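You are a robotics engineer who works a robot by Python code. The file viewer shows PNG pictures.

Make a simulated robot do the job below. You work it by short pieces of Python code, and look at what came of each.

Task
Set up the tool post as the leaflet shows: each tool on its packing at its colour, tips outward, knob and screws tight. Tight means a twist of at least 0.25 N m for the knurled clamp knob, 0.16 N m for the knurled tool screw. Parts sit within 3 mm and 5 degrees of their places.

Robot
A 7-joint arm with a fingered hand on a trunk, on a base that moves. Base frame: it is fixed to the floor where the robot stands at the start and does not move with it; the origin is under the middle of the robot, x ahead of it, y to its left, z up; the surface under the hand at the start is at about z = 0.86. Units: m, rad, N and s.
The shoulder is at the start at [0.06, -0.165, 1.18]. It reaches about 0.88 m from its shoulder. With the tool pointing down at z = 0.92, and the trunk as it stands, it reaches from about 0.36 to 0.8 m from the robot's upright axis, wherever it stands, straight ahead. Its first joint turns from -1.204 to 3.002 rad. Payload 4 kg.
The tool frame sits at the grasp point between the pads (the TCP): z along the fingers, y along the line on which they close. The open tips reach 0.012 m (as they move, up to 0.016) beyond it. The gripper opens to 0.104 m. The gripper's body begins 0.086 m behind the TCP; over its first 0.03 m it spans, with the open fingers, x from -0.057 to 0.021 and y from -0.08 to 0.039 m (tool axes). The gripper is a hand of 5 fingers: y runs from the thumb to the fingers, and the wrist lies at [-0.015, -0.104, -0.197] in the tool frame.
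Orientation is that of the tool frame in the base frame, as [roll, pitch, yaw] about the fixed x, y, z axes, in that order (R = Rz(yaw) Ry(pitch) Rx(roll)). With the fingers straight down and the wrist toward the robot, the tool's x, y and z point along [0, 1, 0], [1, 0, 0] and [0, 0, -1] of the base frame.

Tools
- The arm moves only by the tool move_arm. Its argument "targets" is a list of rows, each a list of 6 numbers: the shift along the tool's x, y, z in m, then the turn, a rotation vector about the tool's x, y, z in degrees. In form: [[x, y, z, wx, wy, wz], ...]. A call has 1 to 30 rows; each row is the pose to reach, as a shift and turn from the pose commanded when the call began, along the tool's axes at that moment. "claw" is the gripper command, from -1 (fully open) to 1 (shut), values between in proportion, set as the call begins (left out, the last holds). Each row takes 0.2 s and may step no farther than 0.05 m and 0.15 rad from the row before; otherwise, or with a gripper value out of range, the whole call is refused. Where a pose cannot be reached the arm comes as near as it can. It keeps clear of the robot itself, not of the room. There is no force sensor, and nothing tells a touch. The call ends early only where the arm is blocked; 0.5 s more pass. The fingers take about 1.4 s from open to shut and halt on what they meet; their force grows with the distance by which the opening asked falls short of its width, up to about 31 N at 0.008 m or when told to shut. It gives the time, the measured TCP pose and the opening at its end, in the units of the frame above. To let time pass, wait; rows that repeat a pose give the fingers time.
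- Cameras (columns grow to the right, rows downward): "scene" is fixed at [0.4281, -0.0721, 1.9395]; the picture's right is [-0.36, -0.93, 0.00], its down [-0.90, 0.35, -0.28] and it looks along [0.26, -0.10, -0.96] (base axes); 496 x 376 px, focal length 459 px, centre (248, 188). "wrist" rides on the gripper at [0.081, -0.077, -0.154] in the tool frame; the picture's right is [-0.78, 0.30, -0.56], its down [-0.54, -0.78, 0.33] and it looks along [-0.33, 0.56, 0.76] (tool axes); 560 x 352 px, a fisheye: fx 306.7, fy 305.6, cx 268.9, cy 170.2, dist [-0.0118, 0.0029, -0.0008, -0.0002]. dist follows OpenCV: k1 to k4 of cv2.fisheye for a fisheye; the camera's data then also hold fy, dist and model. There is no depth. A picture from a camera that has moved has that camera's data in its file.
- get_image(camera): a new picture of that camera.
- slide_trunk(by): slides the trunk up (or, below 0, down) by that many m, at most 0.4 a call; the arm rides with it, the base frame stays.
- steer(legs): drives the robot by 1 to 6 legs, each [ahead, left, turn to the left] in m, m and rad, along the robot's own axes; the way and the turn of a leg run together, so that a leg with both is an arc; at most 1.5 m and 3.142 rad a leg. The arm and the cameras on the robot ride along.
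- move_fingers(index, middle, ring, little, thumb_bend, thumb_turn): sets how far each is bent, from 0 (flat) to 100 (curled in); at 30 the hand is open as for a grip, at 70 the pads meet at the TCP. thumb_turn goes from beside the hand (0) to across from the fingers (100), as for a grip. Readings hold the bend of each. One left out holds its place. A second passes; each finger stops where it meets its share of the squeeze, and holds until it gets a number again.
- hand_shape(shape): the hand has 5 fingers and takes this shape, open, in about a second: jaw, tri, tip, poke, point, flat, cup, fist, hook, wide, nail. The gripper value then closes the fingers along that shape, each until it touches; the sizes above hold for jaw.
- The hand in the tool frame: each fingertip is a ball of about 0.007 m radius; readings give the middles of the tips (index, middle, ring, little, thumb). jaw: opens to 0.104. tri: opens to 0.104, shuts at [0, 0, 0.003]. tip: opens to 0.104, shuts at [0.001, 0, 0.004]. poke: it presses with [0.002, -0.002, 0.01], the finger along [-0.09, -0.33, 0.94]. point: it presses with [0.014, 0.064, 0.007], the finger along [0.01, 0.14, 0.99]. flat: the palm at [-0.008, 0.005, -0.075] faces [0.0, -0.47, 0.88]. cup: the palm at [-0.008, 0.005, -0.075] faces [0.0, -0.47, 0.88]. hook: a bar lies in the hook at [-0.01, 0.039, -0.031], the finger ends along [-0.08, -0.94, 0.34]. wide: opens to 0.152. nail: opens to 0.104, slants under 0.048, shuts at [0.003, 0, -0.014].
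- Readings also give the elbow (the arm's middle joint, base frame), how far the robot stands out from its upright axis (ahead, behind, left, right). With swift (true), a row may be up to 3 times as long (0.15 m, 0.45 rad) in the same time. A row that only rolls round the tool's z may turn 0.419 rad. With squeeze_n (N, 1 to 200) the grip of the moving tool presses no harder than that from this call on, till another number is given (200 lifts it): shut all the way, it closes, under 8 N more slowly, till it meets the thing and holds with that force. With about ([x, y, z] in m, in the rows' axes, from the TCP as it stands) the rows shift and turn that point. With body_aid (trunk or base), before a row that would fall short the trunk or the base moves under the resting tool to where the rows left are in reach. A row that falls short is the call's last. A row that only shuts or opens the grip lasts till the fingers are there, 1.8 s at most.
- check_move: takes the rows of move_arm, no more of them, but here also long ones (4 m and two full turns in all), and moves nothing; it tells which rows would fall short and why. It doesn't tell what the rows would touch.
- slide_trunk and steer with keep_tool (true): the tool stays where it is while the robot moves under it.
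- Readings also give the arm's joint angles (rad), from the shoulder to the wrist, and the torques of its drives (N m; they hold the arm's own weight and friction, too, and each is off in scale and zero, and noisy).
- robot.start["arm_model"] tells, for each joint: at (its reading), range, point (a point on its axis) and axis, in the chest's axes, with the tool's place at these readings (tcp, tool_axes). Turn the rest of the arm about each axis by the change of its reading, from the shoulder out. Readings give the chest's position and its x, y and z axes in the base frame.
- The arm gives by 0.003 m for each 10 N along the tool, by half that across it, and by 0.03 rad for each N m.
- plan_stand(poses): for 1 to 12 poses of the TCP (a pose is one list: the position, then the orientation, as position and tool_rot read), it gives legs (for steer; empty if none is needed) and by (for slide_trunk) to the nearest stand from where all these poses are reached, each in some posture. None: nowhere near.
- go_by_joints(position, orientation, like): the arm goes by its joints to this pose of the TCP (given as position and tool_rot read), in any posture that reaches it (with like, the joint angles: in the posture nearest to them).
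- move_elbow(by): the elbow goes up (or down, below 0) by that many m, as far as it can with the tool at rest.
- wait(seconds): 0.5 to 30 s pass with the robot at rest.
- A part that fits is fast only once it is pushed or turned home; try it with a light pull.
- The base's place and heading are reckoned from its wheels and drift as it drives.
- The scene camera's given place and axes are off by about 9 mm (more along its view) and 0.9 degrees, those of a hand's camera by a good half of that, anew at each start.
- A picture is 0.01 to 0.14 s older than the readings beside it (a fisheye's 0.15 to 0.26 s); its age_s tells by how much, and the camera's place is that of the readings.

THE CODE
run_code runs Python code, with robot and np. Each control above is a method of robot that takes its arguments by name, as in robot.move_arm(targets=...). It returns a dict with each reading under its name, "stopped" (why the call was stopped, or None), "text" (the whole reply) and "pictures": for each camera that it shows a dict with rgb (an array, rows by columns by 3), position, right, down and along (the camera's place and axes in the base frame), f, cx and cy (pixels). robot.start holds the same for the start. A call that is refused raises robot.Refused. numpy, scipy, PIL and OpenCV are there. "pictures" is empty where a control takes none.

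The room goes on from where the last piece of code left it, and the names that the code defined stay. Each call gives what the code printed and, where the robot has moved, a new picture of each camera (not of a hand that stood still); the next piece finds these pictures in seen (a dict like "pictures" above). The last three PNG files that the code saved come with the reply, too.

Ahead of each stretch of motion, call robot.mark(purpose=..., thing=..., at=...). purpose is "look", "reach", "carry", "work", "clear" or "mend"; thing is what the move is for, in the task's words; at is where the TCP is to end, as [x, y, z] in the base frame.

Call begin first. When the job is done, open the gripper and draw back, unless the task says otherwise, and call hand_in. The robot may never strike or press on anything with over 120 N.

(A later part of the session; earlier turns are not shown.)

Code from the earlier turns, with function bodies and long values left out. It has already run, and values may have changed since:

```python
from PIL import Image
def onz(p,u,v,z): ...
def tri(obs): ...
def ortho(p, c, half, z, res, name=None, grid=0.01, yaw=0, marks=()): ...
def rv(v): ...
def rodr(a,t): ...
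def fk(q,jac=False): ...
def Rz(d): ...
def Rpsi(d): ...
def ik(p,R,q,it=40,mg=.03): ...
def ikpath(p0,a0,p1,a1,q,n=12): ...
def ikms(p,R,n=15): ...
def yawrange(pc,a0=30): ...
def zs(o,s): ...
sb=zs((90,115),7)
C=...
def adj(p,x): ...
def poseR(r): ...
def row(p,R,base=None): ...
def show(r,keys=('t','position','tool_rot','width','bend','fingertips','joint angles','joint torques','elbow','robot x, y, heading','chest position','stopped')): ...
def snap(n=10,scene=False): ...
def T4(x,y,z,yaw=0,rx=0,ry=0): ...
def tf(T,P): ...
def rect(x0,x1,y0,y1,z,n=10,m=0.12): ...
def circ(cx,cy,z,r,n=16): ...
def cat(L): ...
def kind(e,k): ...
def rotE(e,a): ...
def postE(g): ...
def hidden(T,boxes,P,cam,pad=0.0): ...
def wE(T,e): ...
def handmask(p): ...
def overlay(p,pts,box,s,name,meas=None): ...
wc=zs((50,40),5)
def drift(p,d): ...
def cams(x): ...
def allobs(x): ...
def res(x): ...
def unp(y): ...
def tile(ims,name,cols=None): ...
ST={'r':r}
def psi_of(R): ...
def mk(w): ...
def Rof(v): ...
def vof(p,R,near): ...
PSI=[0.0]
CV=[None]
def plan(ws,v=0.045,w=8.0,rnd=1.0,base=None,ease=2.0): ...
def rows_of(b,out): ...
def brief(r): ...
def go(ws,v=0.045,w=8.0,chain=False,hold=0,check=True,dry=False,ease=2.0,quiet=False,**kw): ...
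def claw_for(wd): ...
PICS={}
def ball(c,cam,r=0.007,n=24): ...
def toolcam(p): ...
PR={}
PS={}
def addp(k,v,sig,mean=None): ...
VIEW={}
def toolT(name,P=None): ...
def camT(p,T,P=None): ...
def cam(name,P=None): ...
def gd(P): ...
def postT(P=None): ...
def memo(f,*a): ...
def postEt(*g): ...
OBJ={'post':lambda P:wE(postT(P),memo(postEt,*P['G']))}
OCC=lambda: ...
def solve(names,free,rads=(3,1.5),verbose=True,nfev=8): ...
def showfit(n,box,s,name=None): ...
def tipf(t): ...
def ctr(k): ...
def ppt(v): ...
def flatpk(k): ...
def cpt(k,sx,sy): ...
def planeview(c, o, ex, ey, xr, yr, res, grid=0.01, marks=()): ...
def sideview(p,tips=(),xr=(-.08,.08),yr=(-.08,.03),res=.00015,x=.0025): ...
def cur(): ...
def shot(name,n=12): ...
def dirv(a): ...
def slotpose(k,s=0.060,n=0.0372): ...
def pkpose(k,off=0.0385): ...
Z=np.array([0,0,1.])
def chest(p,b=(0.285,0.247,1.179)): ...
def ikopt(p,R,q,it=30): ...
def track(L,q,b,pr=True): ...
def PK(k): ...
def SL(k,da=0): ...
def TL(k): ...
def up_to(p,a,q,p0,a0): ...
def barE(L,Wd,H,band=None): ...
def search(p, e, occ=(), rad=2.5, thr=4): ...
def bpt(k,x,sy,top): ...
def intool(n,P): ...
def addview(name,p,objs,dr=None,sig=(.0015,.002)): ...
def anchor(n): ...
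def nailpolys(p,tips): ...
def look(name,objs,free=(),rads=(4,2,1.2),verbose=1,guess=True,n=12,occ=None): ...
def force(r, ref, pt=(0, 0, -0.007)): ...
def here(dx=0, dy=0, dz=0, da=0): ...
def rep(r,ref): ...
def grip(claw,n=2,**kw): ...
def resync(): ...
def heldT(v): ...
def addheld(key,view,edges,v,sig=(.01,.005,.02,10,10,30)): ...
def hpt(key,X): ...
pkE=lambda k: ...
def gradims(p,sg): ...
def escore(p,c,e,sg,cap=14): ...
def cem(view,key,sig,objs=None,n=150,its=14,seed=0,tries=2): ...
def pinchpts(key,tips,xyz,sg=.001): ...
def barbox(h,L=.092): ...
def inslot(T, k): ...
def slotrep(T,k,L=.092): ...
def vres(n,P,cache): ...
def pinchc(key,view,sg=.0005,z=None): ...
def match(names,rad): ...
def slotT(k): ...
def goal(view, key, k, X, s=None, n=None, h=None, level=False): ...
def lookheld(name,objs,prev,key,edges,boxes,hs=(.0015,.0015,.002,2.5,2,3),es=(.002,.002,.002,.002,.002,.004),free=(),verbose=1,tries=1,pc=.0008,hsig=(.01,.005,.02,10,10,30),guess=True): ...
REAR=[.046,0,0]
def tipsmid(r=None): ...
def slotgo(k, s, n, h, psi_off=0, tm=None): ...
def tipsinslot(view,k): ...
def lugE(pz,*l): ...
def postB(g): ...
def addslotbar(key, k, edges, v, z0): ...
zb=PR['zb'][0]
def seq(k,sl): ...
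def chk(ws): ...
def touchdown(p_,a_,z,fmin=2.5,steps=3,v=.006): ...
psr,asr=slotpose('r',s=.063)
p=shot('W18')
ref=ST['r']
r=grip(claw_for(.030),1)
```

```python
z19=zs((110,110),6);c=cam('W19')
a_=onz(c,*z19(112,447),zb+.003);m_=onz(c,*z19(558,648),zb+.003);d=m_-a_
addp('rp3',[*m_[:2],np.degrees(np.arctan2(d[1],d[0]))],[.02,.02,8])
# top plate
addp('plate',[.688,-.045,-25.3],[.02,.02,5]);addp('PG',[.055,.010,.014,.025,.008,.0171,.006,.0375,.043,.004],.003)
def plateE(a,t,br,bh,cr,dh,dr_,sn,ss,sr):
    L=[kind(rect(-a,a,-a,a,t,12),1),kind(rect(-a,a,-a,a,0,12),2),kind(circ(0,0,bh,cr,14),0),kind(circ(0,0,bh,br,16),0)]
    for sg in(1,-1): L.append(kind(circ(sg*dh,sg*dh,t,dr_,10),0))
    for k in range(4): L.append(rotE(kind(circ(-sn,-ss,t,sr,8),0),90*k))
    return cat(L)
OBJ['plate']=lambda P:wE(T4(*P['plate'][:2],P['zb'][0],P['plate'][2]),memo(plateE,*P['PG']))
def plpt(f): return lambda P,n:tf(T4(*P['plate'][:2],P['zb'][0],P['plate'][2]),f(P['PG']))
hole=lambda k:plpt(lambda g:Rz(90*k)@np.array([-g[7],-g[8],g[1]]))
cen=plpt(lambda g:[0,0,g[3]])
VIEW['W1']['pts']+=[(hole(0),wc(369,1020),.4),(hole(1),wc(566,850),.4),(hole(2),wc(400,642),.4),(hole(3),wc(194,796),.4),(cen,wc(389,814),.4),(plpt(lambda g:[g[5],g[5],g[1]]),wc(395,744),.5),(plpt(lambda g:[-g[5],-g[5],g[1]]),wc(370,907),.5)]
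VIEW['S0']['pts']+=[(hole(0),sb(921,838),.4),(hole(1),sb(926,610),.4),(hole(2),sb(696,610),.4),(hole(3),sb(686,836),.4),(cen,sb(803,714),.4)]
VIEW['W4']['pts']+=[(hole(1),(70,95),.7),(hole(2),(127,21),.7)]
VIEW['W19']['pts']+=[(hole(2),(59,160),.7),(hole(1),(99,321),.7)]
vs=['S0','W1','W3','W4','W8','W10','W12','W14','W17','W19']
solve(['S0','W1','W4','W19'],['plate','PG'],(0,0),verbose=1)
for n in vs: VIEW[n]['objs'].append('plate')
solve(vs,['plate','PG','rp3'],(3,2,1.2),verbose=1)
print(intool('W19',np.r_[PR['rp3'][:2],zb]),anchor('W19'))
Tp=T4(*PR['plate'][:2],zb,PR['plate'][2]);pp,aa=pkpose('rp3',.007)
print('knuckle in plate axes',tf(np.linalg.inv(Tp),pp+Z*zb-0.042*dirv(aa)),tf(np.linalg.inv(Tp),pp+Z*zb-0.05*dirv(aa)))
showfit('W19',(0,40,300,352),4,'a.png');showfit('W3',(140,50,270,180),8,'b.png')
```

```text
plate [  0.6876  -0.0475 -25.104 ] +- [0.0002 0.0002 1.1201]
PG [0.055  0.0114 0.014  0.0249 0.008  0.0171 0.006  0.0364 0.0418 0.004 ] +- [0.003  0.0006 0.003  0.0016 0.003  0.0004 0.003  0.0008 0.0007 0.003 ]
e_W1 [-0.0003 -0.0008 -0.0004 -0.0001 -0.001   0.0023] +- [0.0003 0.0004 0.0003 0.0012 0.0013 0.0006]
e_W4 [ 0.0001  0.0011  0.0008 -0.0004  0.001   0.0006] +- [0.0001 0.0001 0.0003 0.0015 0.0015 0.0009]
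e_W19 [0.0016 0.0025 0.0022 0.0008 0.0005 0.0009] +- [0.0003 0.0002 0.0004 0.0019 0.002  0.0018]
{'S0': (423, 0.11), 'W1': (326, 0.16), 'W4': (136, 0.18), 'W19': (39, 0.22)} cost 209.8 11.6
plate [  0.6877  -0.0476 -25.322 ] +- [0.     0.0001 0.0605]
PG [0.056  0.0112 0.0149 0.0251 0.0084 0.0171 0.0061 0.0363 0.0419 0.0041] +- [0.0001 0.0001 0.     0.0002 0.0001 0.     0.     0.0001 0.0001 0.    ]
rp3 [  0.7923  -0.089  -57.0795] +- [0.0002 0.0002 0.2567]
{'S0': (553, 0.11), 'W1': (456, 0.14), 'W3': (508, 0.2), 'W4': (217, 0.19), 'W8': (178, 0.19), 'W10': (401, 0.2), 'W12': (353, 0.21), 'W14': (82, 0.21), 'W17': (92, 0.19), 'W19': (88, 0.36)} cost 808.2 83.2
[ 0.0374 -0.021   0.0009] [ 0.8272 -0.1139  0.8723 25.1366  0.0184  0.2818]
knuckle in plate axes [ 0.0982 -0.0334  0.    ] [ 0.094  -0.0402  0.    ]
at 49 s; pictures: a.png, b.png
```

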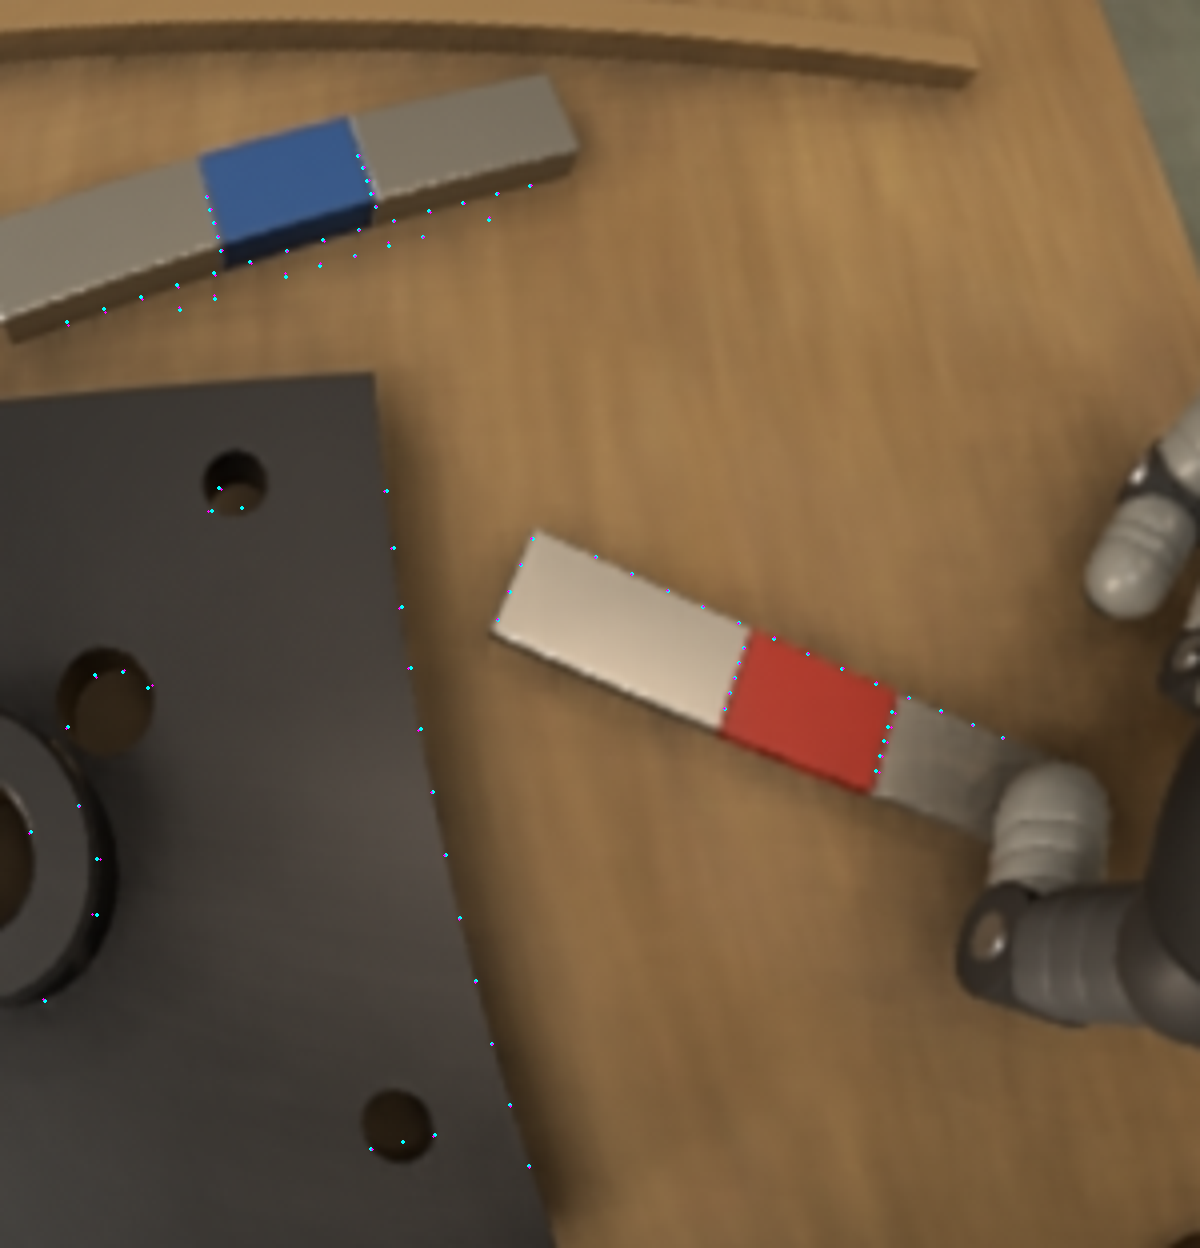

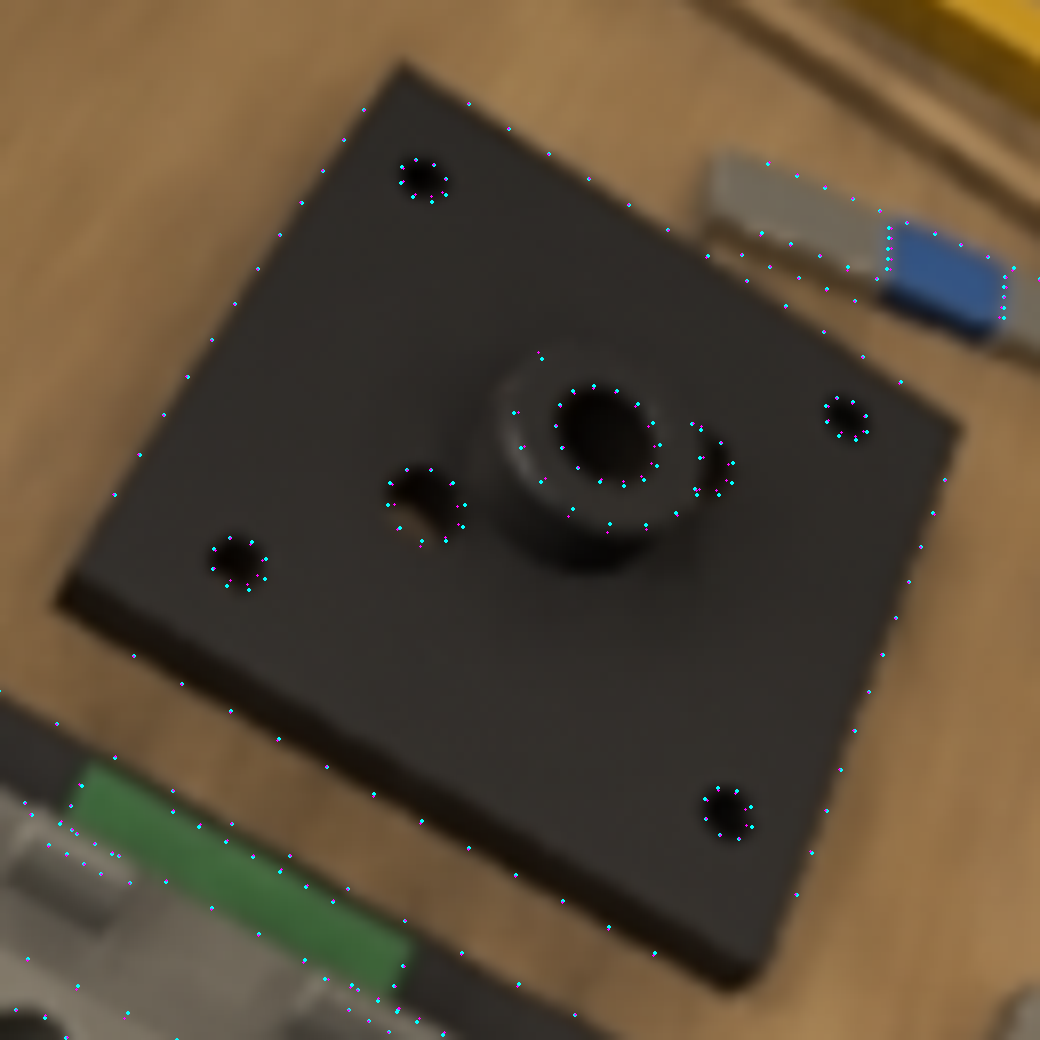

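```python
ES=[.002,.002,.002,.002,.002,.004]
def refit(n,objs,free=(),tries=2,verbose=1,es=ES):
    PR['e_'+n][:]=0;VIEW[n]['M']={k:v for k,v in VIEW[n]['M'].items() if k not in objs};cem(n,'e_'+n,es,objs,n=70,its=11,tries=tries)
    for o_ in objs:
        if o_ not in VIEW[n]['objs']: VIEW[n]['objs'].append(o_)
    solve([n],free,(2,1.5,1.2),verbose=verbose)
VIEW['W19']['objs']=['bp','plate'];VIEW['W19']['M']={}
refit('W19',['bp','plate'])
for n in('W15','W16','W17'): VIEW.pop(n)
c=cam('W19');a_=onz(c,*z19(112,447),zb+.003);m_=onz(c,*z19(558,648),zb+.003);d=m_-a_
addp('rp3',[*m_[:2],np.degrees(np.arctan2(d[1],d[0]))],[.02,.02,8]);VIEW['W19']['objs'].append('rp3')
solve(['W19'],['rp3'],(2,1.2))
print(intool('W19',np.r_[PR['rp3'][:2],zb]),anchor('W19'))
pp,aa=pkpose('rp3',.007);Tp=T4(*PR['plate'][:2],zb,PR['plate'][2])
print('knuckle in plate axes',tf(np.linalg.inv(Tp),pp+Z*zb-0.042*dirv(aa)),tf(np.linalg.inv(Tp),pp+Z*zb-0.05*dirv(aa)))
showfit('W19',(0,40,300,352),4,'a.png')
```

```text
e_W19 [ 0.0016 -0.0001 -0.0004  0.0008 -0.0005  0.0016] +- [0.0001 0.0001 0.0003 0.0016 0.0017 0.0008]
{'W19': (110, 0.19)} cost 24.4 2.2
rp3 [  0.7905  -0.0918 -57.3025] +- [0.0001 0.0001 0.2472]
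e_W19 [ 0.0016 -0.0002 -0.0003  0.001  -0.001   0.0018] +- [0.0001 0.0001 0.0003 0.0016 0.0016 0.0008]
{'W19': (138, 0.19)} cost 30.0 2.6
[ 0.0377 -0.0219 -0.0012] [ 0.8262 -0.1167  0.8702 24.7968  0.0433  0.1298]
knuckle in plate axes [ 0.0977 -0.0366  0.    ] [ 0.0934 -0.0434  0.    ]
at 49 s; pictures: a.png
```

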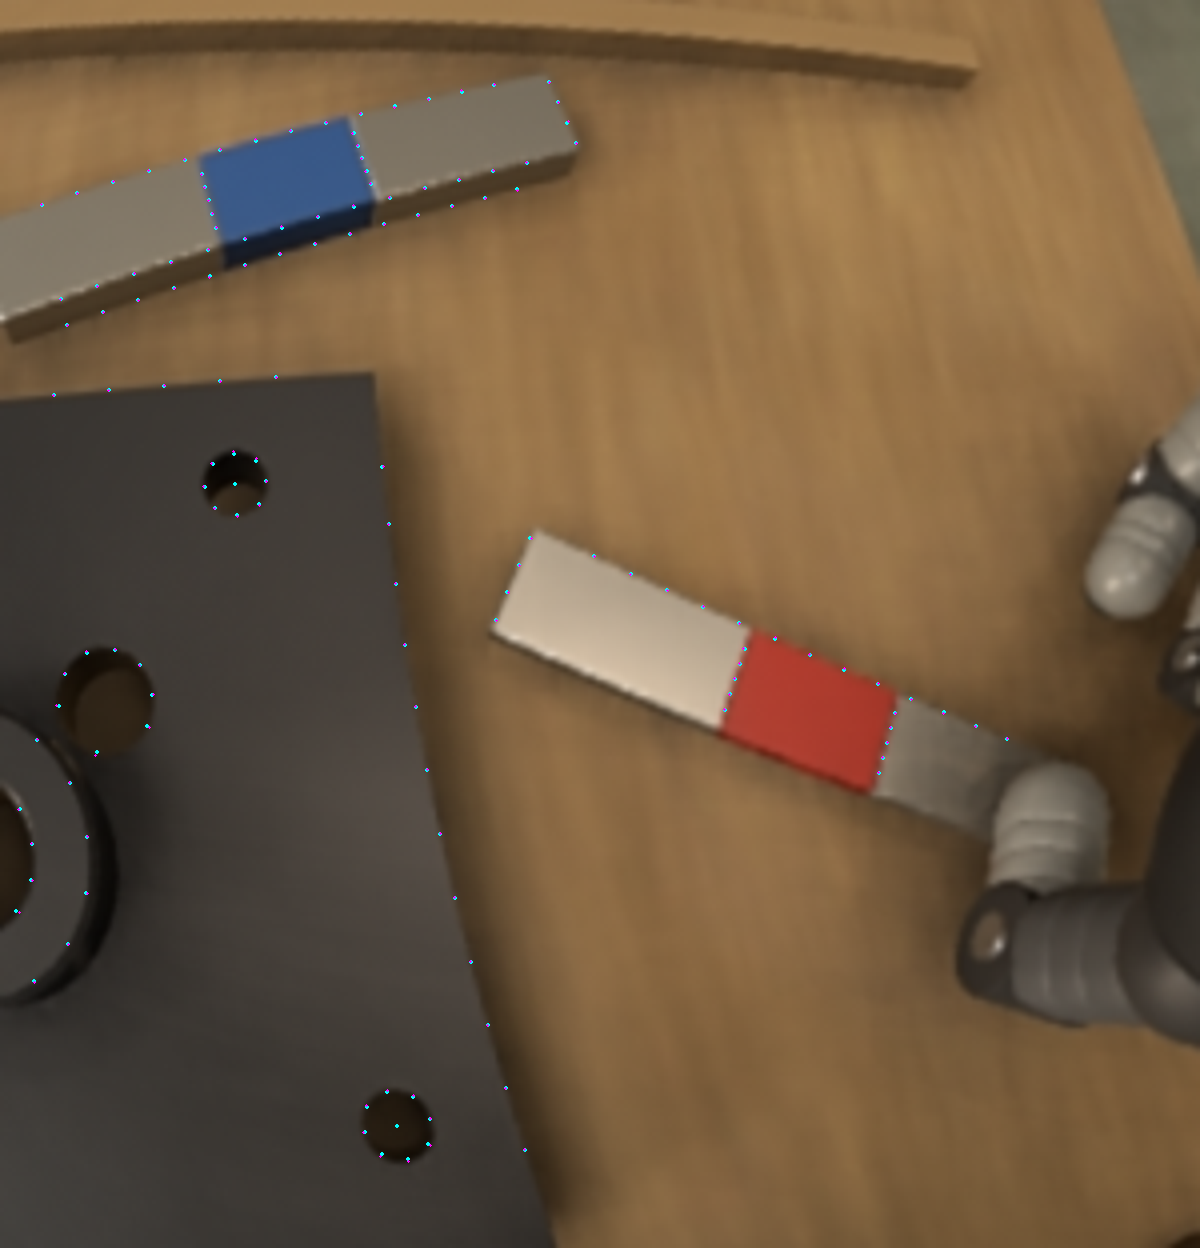

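```python
p_,a_=pkpose('rp3',.007)
robot.mark(purpose='mend',thing='red packing',at=[*p_[:2],zb-.008])
r=go([here(dz=.006),(p_+Z*(zb+.006),a_)],v=.015,chain=True,claw=claw_for(.026),quiet=True,ease=1.5)
look('W20',[],guess=False);refit('W20',['rp3','plate','bp'],tries=1);print(intool('W20',np.r_[PR['rp3'][:2],zb]),anchor('W20'))
ref=touchdown(p_,a_,zb-.0078)
r=grip(1,2,squeeze_n=5);rep(r,ref)
```

```text
e_W20 [ 0.0011 -0.0003  0.0004 -0.0002 -0.0015  0.0019] +- [0.0001 0.0001 0.0001 0.0012 0.0013 0.0007]
{'W20': (178, 0.2)} cost 49.2 2.1
[0.0098 0.0001 0.0059] [ 0.7957 -0.1001  0.8774 32.6205 -0.0639  0.0963]
z 0.866 cmd 0.8637 F [ 0.9 -0.4  2.3] tips [0.0033, 0.0204, -0.0141] [0.0025, -0.0208, -0.0157] w 0.0261
z 0.8653 cmd 0.8627 F [-0.4  1.3  3.5] tips [0.0012, 0.02, -0.0139] [0.0025, -0.0208, -0.0157] w 0.0267
t 53.2 pose [0.7969, -0.0988, 0.8665, 32.6702, 0.0913, -0.1146] w 0.0114 stopped None | err mm [1.2 1.  3.8] [-0.03  0.09 -0.11]
   q [1.723, 1.358, -2.1, 1.712, 1.796, -0.574, -0.394] tau [10.38, -2.75, 5.66, 0.84, 0.14, 0.4, -0.19] tips [0.0028, 0.0122, -0.0136] [0.0019, -0.016, -0.0142] chest z 1.1808
z 0.8665 cmd 0.8627 F [0.5 0.9 3.9] tips [0.0028, 0.0122, -0.0136] [0.0019, -0.016, -0.0142] w 0.0114
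at 53 s; pictures: scene, wrist
```

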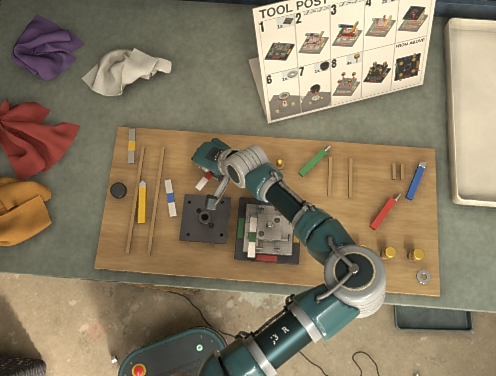

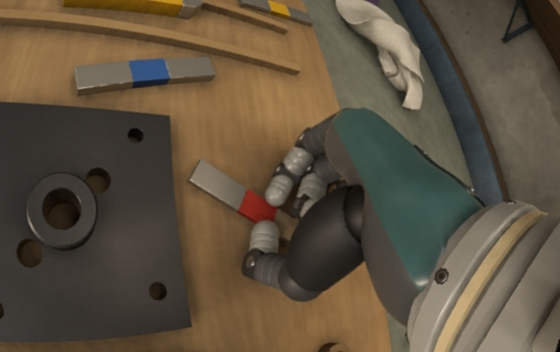

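```python
robot.mark(purpose='carry',thing='red packing',at=[*psr[:2],0.889])
r=go([here(dz=.025)],v=.008,chain=True,ease=1.5)
lookheld('W21',['bp','plate'],[.0098,-.0015,-.006,0,0,-1],'h21',pkE('rp'),barbox(.003),hs=(.001,.0015,.002,3,2,6),tries=2,guess=False)
print(tf(toolT('W21')@heldT(PR['h21']),[[.046,0,0],[-.046,0,0]]),tf(np.linalg.inv(heldT(PR['h21'])),np.array(ST['r']['fingertips'])[[0,4]]))
showfit('W21',(150,120,330,290),7,'a.png')
```

```text
t 54.6 pose [0.795, -0.1002, 0.8897, 32.6701, 0.2058, -0.1146] w 0.01 stopped None | err mm [-0.7 -0.4  2. ] [-0.03  0.21 -0.11]
   q [1.763, 1.386, -2.066, 1.738, 1.777, -0.646, -0.367] tau [12.36, -3.94, 7.54, 1.04, 0.21, 0.97, -0.12] tips [0.003, 0.0111, -0.0145] [0.0027, -0.0152, -0.0153] chest z 1.1808
h21 [  0.008   -0.0013  -0.0023   0.3503  -3.9638 -23.9776] +- [0.0004 0.0006 0.0012 0.9489 4.1788 1.669 ]
e_W21 [ 0.0011  0.0002 -0.0007  0.0003  0.0005  0.0019] +- [0.0001 0.0001 0.0002 0.0013 0.0016 0.0008]
{'W21': (182, 0.2)} cost 46.3 2.6
[[ 0.7667 -0.0586  0.8715]
 [ 0.8115 -0.1296  0.909 ]] [[-0.0094 -0.0131  0.0083]
 [-0.0102  0.0131  0.0106]]
at 55 s; pictures: scene, wrist, a.png
```

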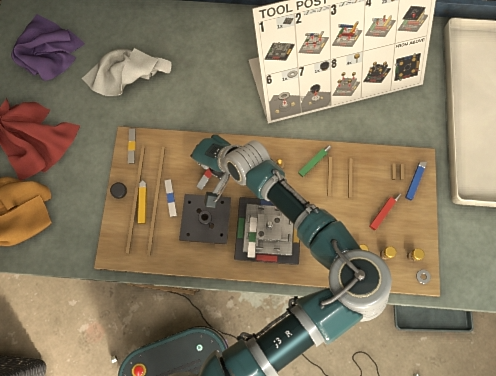

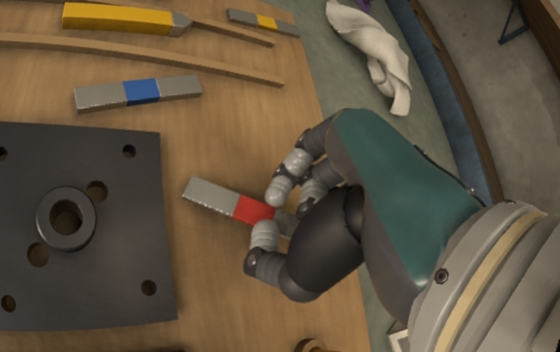

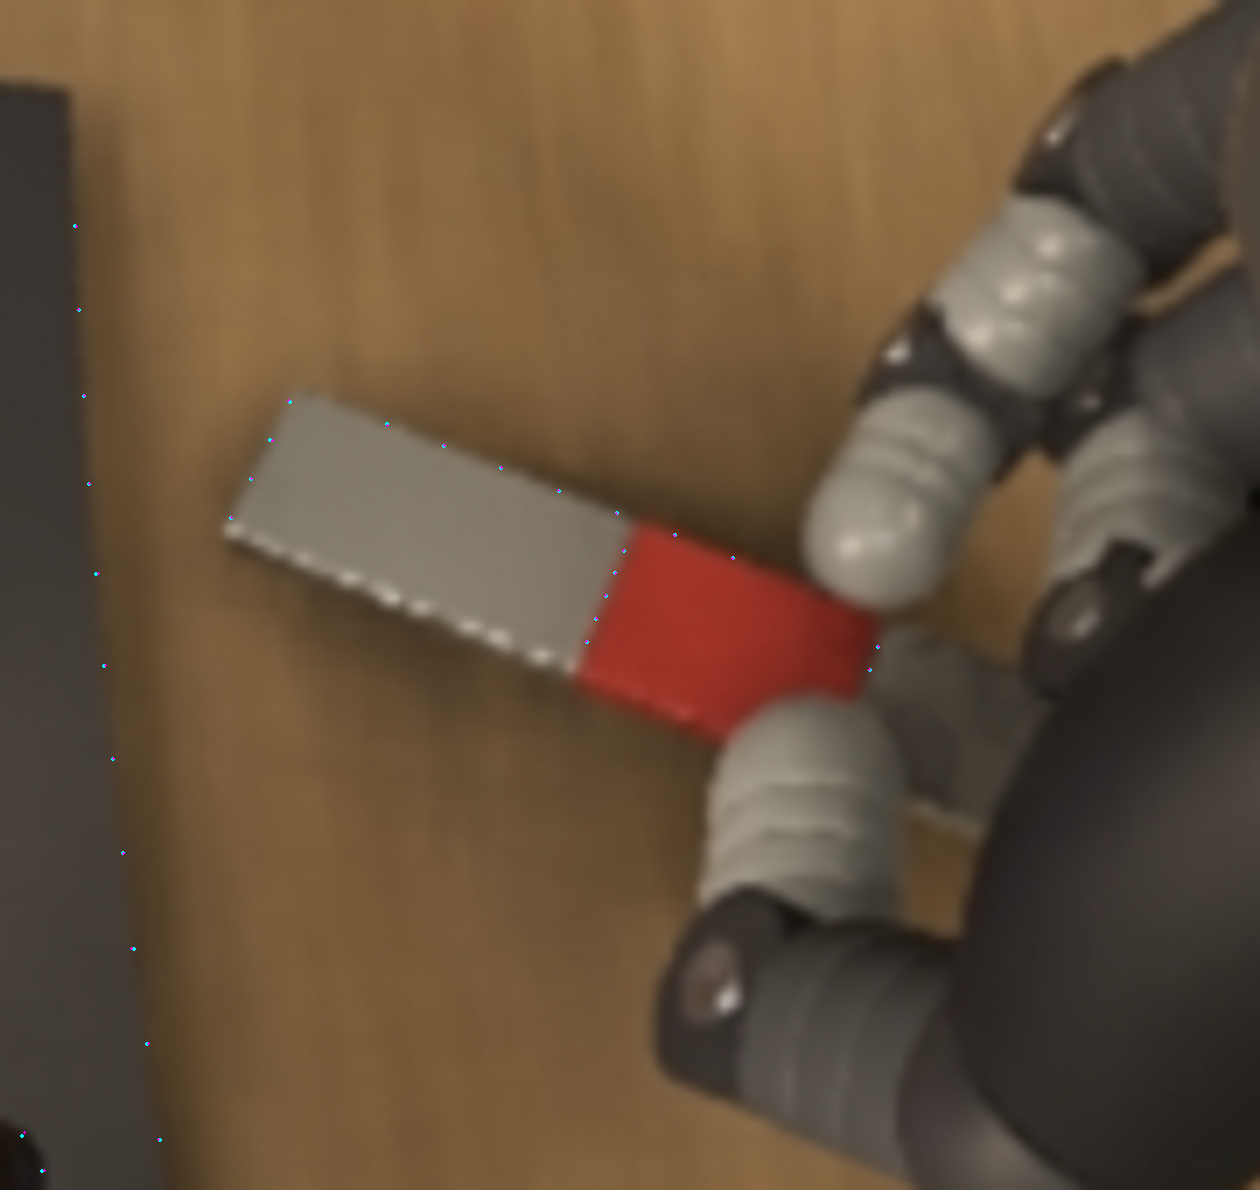

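```python
r=grip(1,1,squeeze_n=10)
r=go([here(dz=.015)],v=.006,chain=True,ease=1.5,hold=2)
lookheld('W22',['bp','plate'],'h21','h22',pkE('rp'),barbox(.003),hs=(.001,.0015,.002,3,2,8),tries=2,guess=False)
print(tf(toolT('W22')@heldT(PR['h22']),[[.046,0,0],[-.046,0,0]]),tf(np.linalg.inv(heldT(PR['h22'])),np.array(ST['r']['fingertips'])[[0,4]]))
showfit('W22',(150,120,330,290),7,'a.png')
```

```text
t 55.3 pose [0.7951, -0.1002, 0.8893, 32.6701, 0.2058, -0.1146] w 0.0089 stopped None | err mm [-0.6 -0.4  1.6] [-0.03  0.21 -0.11]
   q [1.761, 1.384, -2.066, 1.738, 1.777, -0.646, -0.367] tau [12.46, -3.87, 7.48, 1.51, 0.17, 1.0, -0.12] tips [0.0039, 0.0105, -0.0122] [0.0022, -0.0152, -0.0144] chest z 1.1808
t 56.8 pose [0.7959, -0.1004, 0.9039, 32.6701, 0.2058, -0.1146] w 0.0079 stopped None | err mm [ 0.2 -0.6  1.2] [-0.03  0.21 -0.11]
   q [1.784, 1.396, -2.044, 1.751, 1.772, -0.689, -0.353] tau [12.96, -3.72, 7.46, 1.39, 0.18, 1.07, -0.11] tips [0.0046, 0.0101, -0.0131] [0.0022, -0.0152, -0.0144] chest z 1.1808
h22 [  0.0081  -0.0019  -0.0008  -2.7874  -4.879  -23.6584] +- [0.0006 0.001  0.002  1.11   4.6146 2.3206]
e_W22 [ 0.0006 -0.0002 -0.0003  0.0003 -0.0006  0.0017] +- [0.0001 0.0001 0.0002 0.0013 0.0016 0.0007]
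{'W22': (185, 0.2)} cost 43.1 1.2
[[ 0.7643 -0.0595  0.8851]
 [ 0.8133 -0.1281  0.922 ]] [[-0.0086 -0.0126  0.0086]
 [-0.0102  0.0127  0.0115]]
at 57 s; pictures: scene, wrist, a.png
```

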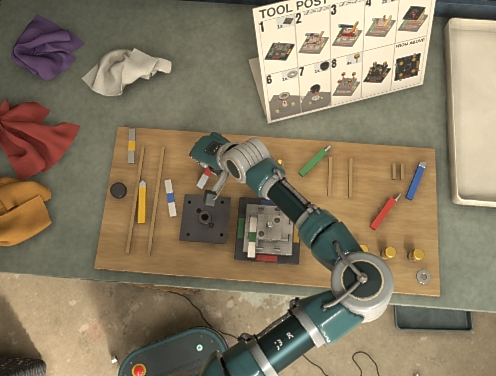

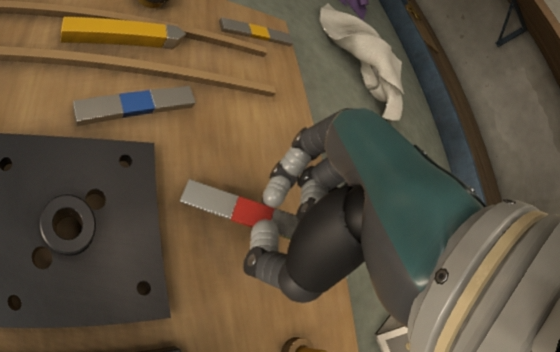

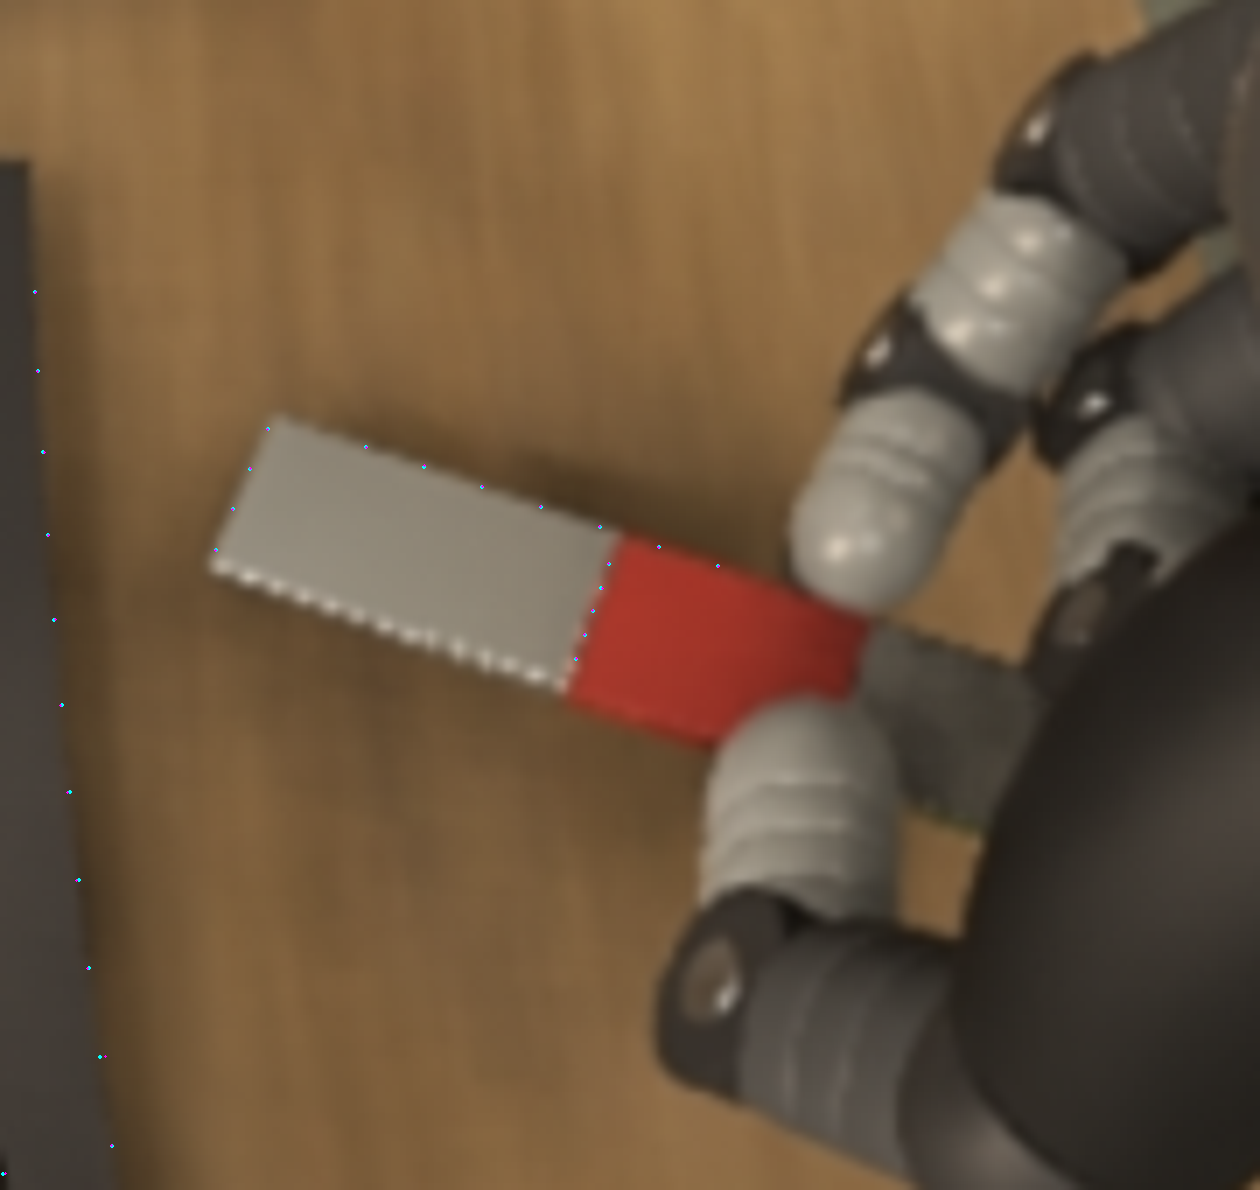

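```python
anchor('W22')
g2=goal('W22','h22','r',REAR,s=.010,n=.041,h=.018);print(g2)
g1=(g2[0]+Z*.03,)+g2[1:]
r=go([([.76,-.13,.975],20),([.63,-.235,.98],-10),(g1[0],g1[1]),(g2[0],g2[1])],v=[.048,.048,.04,.02],chain=True)
lookheld('W23',['post','lugs'],'h22','h23',pkE('rp'),barbox(.003),hs=(.001,.0015,.002,3,2,4),tries=1,guess=False)
slotrep(toolT('W23')@heldT(PR['h23']),'r');print(tipsinslot('W23','r'))
showfit('W23',(25,30,315,290),5,'a.png')
```

```text
(array([ 0.5464, -0.2153,  0.9315]), np.float64(-28.237037345509755), np.float64(0.292588709554488), np.float64(-0.013594697998658294))
t 60.4 pose [0.5477, -0.2157, 0.9318, -28.006, -0.034, 0.1719] w 0.0002 stopped None | err mm [ 1.3 -0.4  0.3] [ 0.23 -0.03  0.17]
   q [1.967, 2.368, -1.922, 2.37, 0.997, -1.162, 0.559] tau [-2.92, -5.38, 6.01, 4.18, -0.27, 0.84, -0.11] tips [0.0075, 0.002, -0.015] [0.002, -0.0059, -0.0158] chest z 1.181
h23 [  0.0084  -0.0016  -0.0076  -3.4263  -5.005  -18.6521] +- [0.0011 0.0016 0.003  2.9619 9.5687 6.033 ]
e_W23 [-0.0001  0.0001 -0.0007  0.     -0.0009  0.0026] +- [0.0001 0.0001 0.0002 0.0012 0.0013 0.0009]
{'W23': (260, 0.27)} cost 104.5 2.2
rear s,n,h [ 7.7 42.1 28.5] front [94.9 41.1 57.7] yaw,pitch,roll [ 0.7 18.5 -5. ]
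[[52.4 38.1 50.5]
 [57.5 46.2 51.3]]
at 60 s; pictures: scene, wrist, a.png
```

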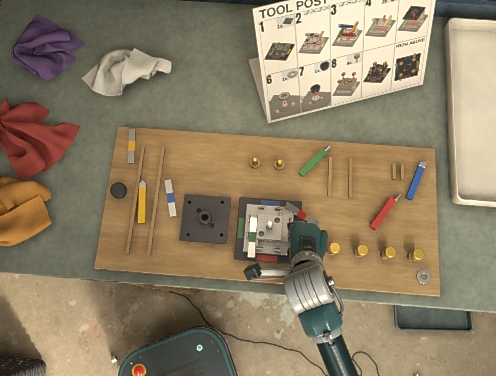

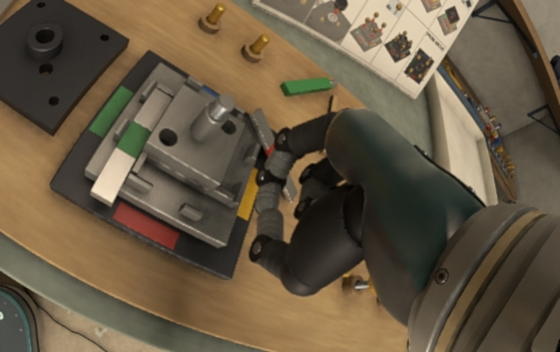

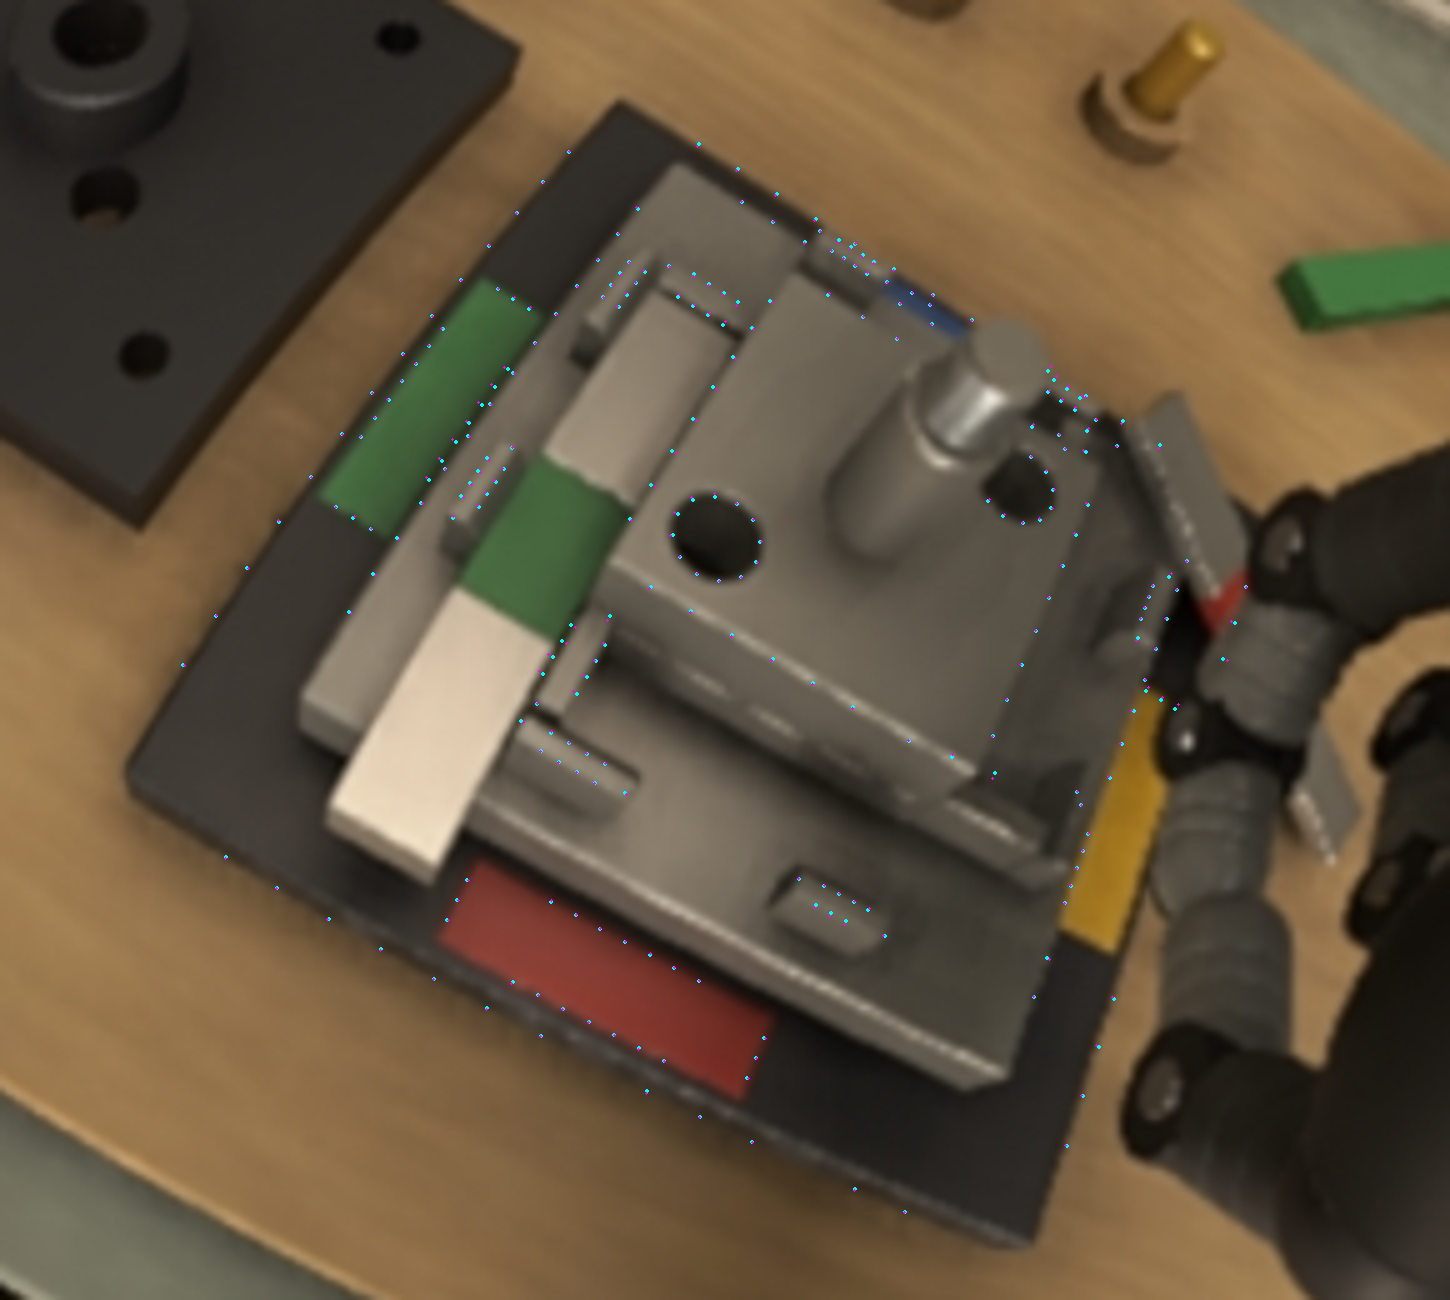

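```python
S3=snap(4,True)
VIEW['W23']['objs']=['post','lugs','plate','gp_in'];VIEW['W23']['M'].pop('h23');VIEW['W23'].pop('held');VIEW['W23']['extra']=[]
solve(['W23'],['gp_in'],(2,1.2))
tile([Image.fromarray(S3['rgb']).crop((230,135,350,270)).resize((840,945),Image.LANCZOS),Image.fromarray(PICS['W23']['rgb']).crop((225,85,320,220)).resize((665,945),Image.LANCZOS)],'a.png')
```

```text
gp_in [0.0232 0.0365 0.4452] +- [0.0001 0.0001 0.2006]
e_W23 [-0.0002  0.0001 -0.0008 -0.0001  0.0028  0.0039] +- [0.0001 0.0001 0.0002 0.0011 0.0009 0.0006]
{'W23': (418, 0.25)} cost 182.5 6.2
at 60 s; pictures: a.png
```

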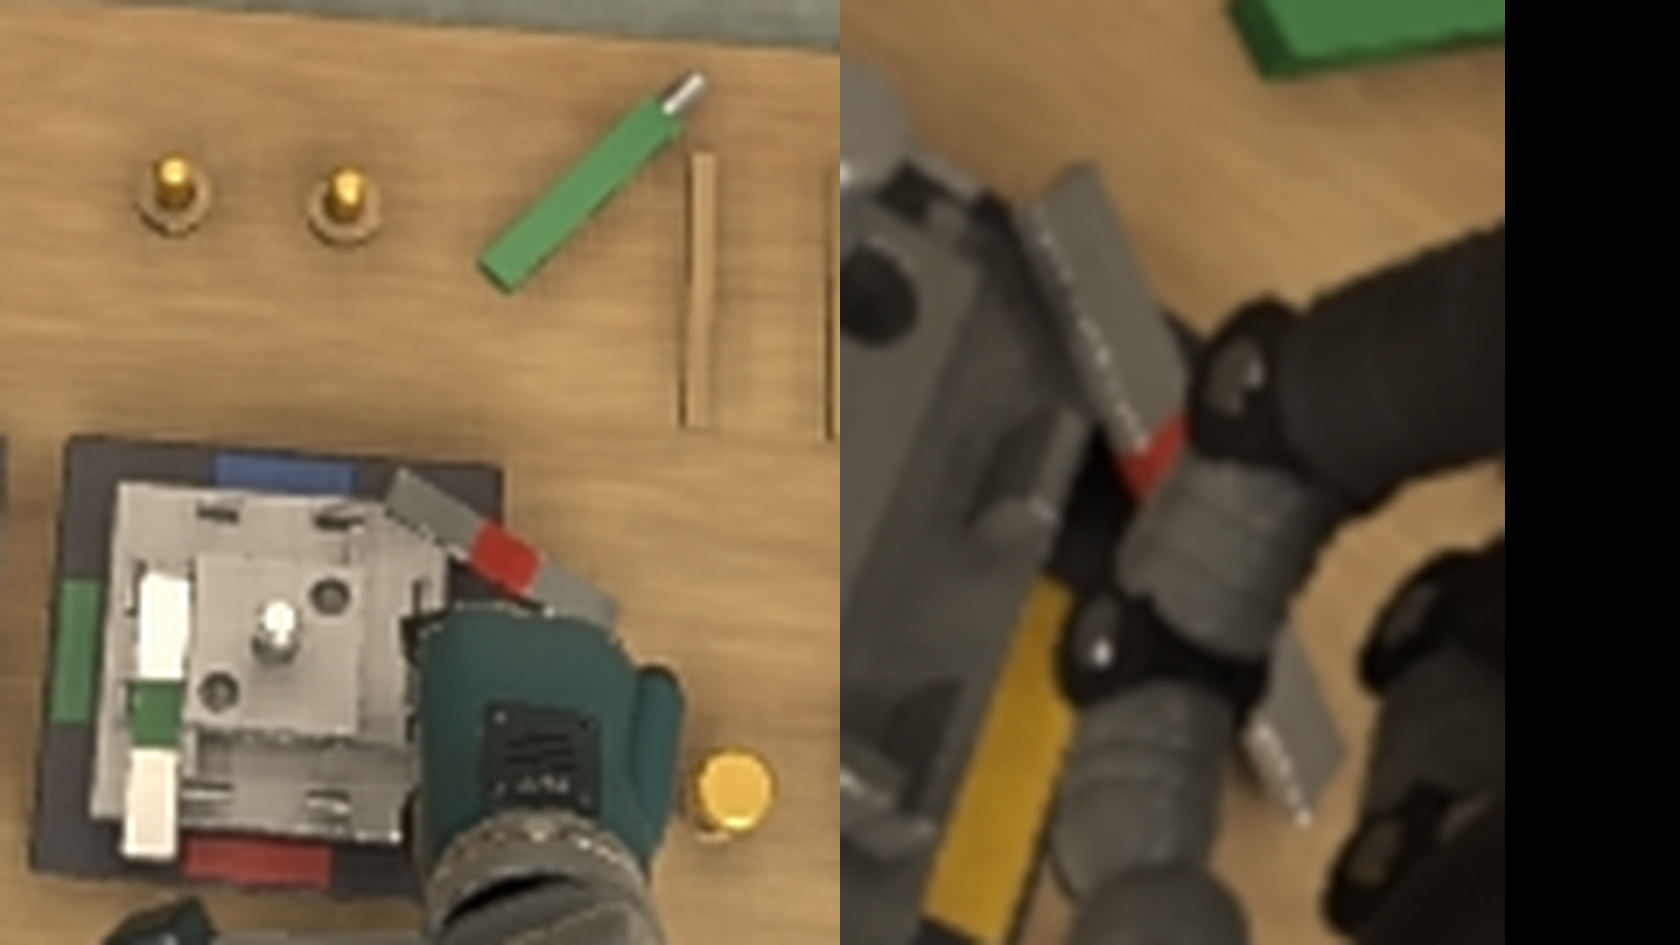

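```python
def freeT(v): return T4(*v)
addp('rp4',[.628,-.27,.882,120,0,-15],[.02,.02,.02,20,20,20]);OBJ['rp4']=lambda P:wE(freeT(P['rp4']),pkE('rp')(P))
def fpt(k,X): return lambda P,n:tf(freeT(P[k]),X)
addview('S3',S3,[]);z3=zs((230,135),7);zw=zs((225-120,85),7)
PR['rp4'][3]=35
VIEW['S3']['pts']=[(fpt('rp4',[.046,-.008,.003]),z3(402,469),.4),(fpt('rp4',[.046,.008,.003]),z3(383,503),.4),(fpt('rp4',[.012,-.008,.003]),z3(490,521),.4),(fpt('rp4',[.012,.008,.003]),z3(468,556),.4),(fpt('rp4',[-.012,-.008,.003]),z3(545,556),.4),(fpt('rp4',[-.012,.008,.003]),z3(522,597),.4),(fpt('rp4',[-.046,-.008,.003]),z3(624,607),.6)]
VIEW['W23']['pts']=[(fpt('rp4',[.046,-.008,.003]),zw(1088,160),.4),(fpt('rp4',[.046,.008,.003]),zw(1025,205),.4),(fpt('rp4',[.012,.008,.003]),zw(1140,452),.4),(fpt('rp4',[-.046,-.008,.003]),zw(1345,752),.4),(fpt('rp4',[-.046,.008,.003]),zw(1305,820),.4)]
PS['rp4'][0][3]=35
solve(['S3','W23'],['rp4'],(0,0,0))
T=freeT(PR['rp4']);Pi=np.linalg.inv(postT())
for x in(.046,.02,0,-.02,-.046): print(x,(tf(Pi@T,[[x,.008,0],[x,-.008,0]])*1000).round(1).tolist())
print(np.linalg.norm(np.array([vres(n,PR,{})[-14:] for n in('S3',)])))
```

```text
rp4 [  0.6135  -0.263    0.888   41.2705   9.1597 -20.9213] +- [0.0004 0.0005 0.0007 0.5268 1.5827 0.5254]
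e_W23 [-0.0002  0.0001 -0.0008 -0.0001  0.0028  0.004 ] +- [0.0001 0.0001 0.0002 0.0011 0.0008 0.0006]
{'S3': (14, 0.31), 'W23': (428, 0.25)} cost 192.1 7.3
0.046 [[51.2, -32.5, 34.1], [66.1, -37.9, 31.7]]
0.02 [[41.6, -54.8, 24.8], [56.4, -60.2, 22.5]]
0 [[34.2, -71.9, 17.7], [49.0, -77.3, 15.3]]
-0.02 [[26.7, -89.1, 10.5], [41.6, -94.5, 8.2]]
-0.046 [[17.1, -111.3, 1.3], [31.9, -116.8, -1.1]]
3.5319487642360867
at 60 s; pictures: none, as the robot has not moved
```

```python
def handsph(tips,shape='nail'):
    i=np.array(tips[0]);t=np.array(tips[4]);S=[]
    def chain(L):
        for (a,ra),(b,rb) in zip(L,L[1:]):
            for u in np.linspace(0,1,5): S.append(np.r_[np.array(a)*(1-u)+np.array(b)*u,ra*(1-u)+rb*u])
    if shape=='nail':
        chain([(i,.007),(i+[0,.013,-.006],.008),(i+[0,.028,-.023],.009),([.003,.042,-.065],.011)])
        chain([(t,.008),(t+[0,-.02,-.009],.0095),([.003,-.042,-.055],.012),([.003,-.03,-.07],.02)])
    else:
        for L in FINGERS(i,t): chain(L)
    for x,dz in((-.011,0),(-.027,-.004),(-.043,-.012)): chain([([x,-.004,-.047+dz],.007),([x,.01,-.043+dz],.008),([x,.03,-.047+dz],.009),([x,.042,-.07+dz],.011)])
    for x in(-.04,-.018,.004):
        for y in(-.05,-.02,.015): S.append([x,y,-.105,.02])
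    S.append([.081,-.077,-.154,.025])
    return np.array(S)
OBST={}
def obst():
    O=[('post',postT(),postB(gd(PR))+[(-.075,.075,-.075,.075,0,.010)])]
    return O+[(k,T,B) for k,(T,B) in OBST.items()]
def cylbox(x,y,r,h): return (T4(x,y,zb),[(-r*.9,r*.9,-r*.9,r*.9,0,h)])
def clear(T,S,skip=()):
    P=tf(T,S[:,:3]);best=((P[:,2]-S[:,3]-zb).min(),'board',int((P[:,2]-S[:,3]).argmin()));out=[best]
    for nm,To,B in obst():
        if nm in skip: continue
        q=tf(np.linalg.inv(To),P);dm=np.full(len(P),9.)
        for b in B:
            d=np.linalg.norm(np.maximum(0,np.maximum(np.array(b[0::2])-q,q-np.array(b[1::2]))),axis=1)-S[:,3];dm=np.minimum(dm,d)
        out.append((dm.min(),nm,int(dm.argmin())))
    return sorted(out)
def Tof(v): v=mk(v) if isinstance(v,tuple) else v;T=np.eye(4);T[:3,:3]=Rof(v);T[:3,3]=v[:3];return T
def wp(T): v=vof(T[:3,3],T[:3,:3],PSI[0]);return (v[:3],v[3],v[4],v[5])
def pathclear(ws,S,skip=(),**kw):
    b,out=plan(ws,v=.004,w=2,base=CV[0]);cl=[clear(Tof(v),S,skip) for v in out];m={}
    for j,c_ in enumerate(cl):
        for d,nm,i in c_:
            if nm not in m or d<m[nm][0]: m[nm]=(d,round(j/len(out),2),i)
    print({k:(round(v[0]*1000,1),)+v[1:] for k,v in sorted(m.items(),key=lambda kv:kv[1][0])[:4]})
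PT_=postT()
for i,k in enumerate(('s1','s2','s3','s4')):
    X=onz(cam('S2'),*[(335,248),(362.7,250),(390.4,252),(418,254)][i],zb+.045);OBST[k]=cylbox(X[0],X[1],.013,.046);print(k,X)
for k in('pin1','pin2'):
    X=onz(cam('S0'),*C[k][0],zb+.027);OBST[k]=cylbox(X[0],X[1],.012,.028);print(k,X)
OBST['plate']=(T4(*PR['plate'][:2],zb,PR['plate'][2]),[(-.056,.056,-.056,.056,0,.011),(-.015,.015,-.015,.015,0,.025)])
OBST['leaflet']=(T4(.855,-.475,.86,-7),[(-.01,.2,-.22,.2,0,.2)])
anchor('W23')
OPEN=[[.002,.0205,-.0141]]*4+[[.0025,-.021,-.015]]
Tg=freeT(PR['rp4'])@np.linalg.inv(heldT([.018,-.0005,-.0128,0,0,0]));print(wp(Tg),clear(Tg,handsph(OPEN))[:3])
Th=Tg@T4(0,0,-.016);Th2=Tg@T4(0,0,-.05)
ws=[here(dx=-.01,dz=.012),wp(Th2),wp(Th)];pathclear(ws,handsph(OPEN));go(ws+[wp(Tg)],chain=True,dry=True)
```

```text
s1 [ 0.5113 -0.299   0.9165]
s2 [ 0.4851 -0.3554  0.9165]
s3 [ 0.459  -0.4117  0.9165]
s4 [ 0.4331 -0.4676  0.9165]
pin1 [ 0.7784 -0.2084  0.8985]
pin2 [ 0.7526 -0.2629  0.8985]
(array([ 0.6033, -0.2699,  0.8697]), np.float64(-47.034811753744656), np.float64(8.747582328532902), np.float64(21.00743769765359)) [(np.float64(0.0010963888585345943), 'post', 15), (np.float64(0.0018640861264431763), 'board', 0), (np.float64(0.022180558588996226), 's1', 75)]
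{'post': (np.float64(16.5), 0.97, 15), 'board': (np.float64(16.6), 0.97, 0), 's1': (np.float64(30.2), 0.97, 60), 's2': (np.float64(52.3), 0.97, 76)}
8 rows; every row is in reach
at 60 s; pictures: scene, wrist
```

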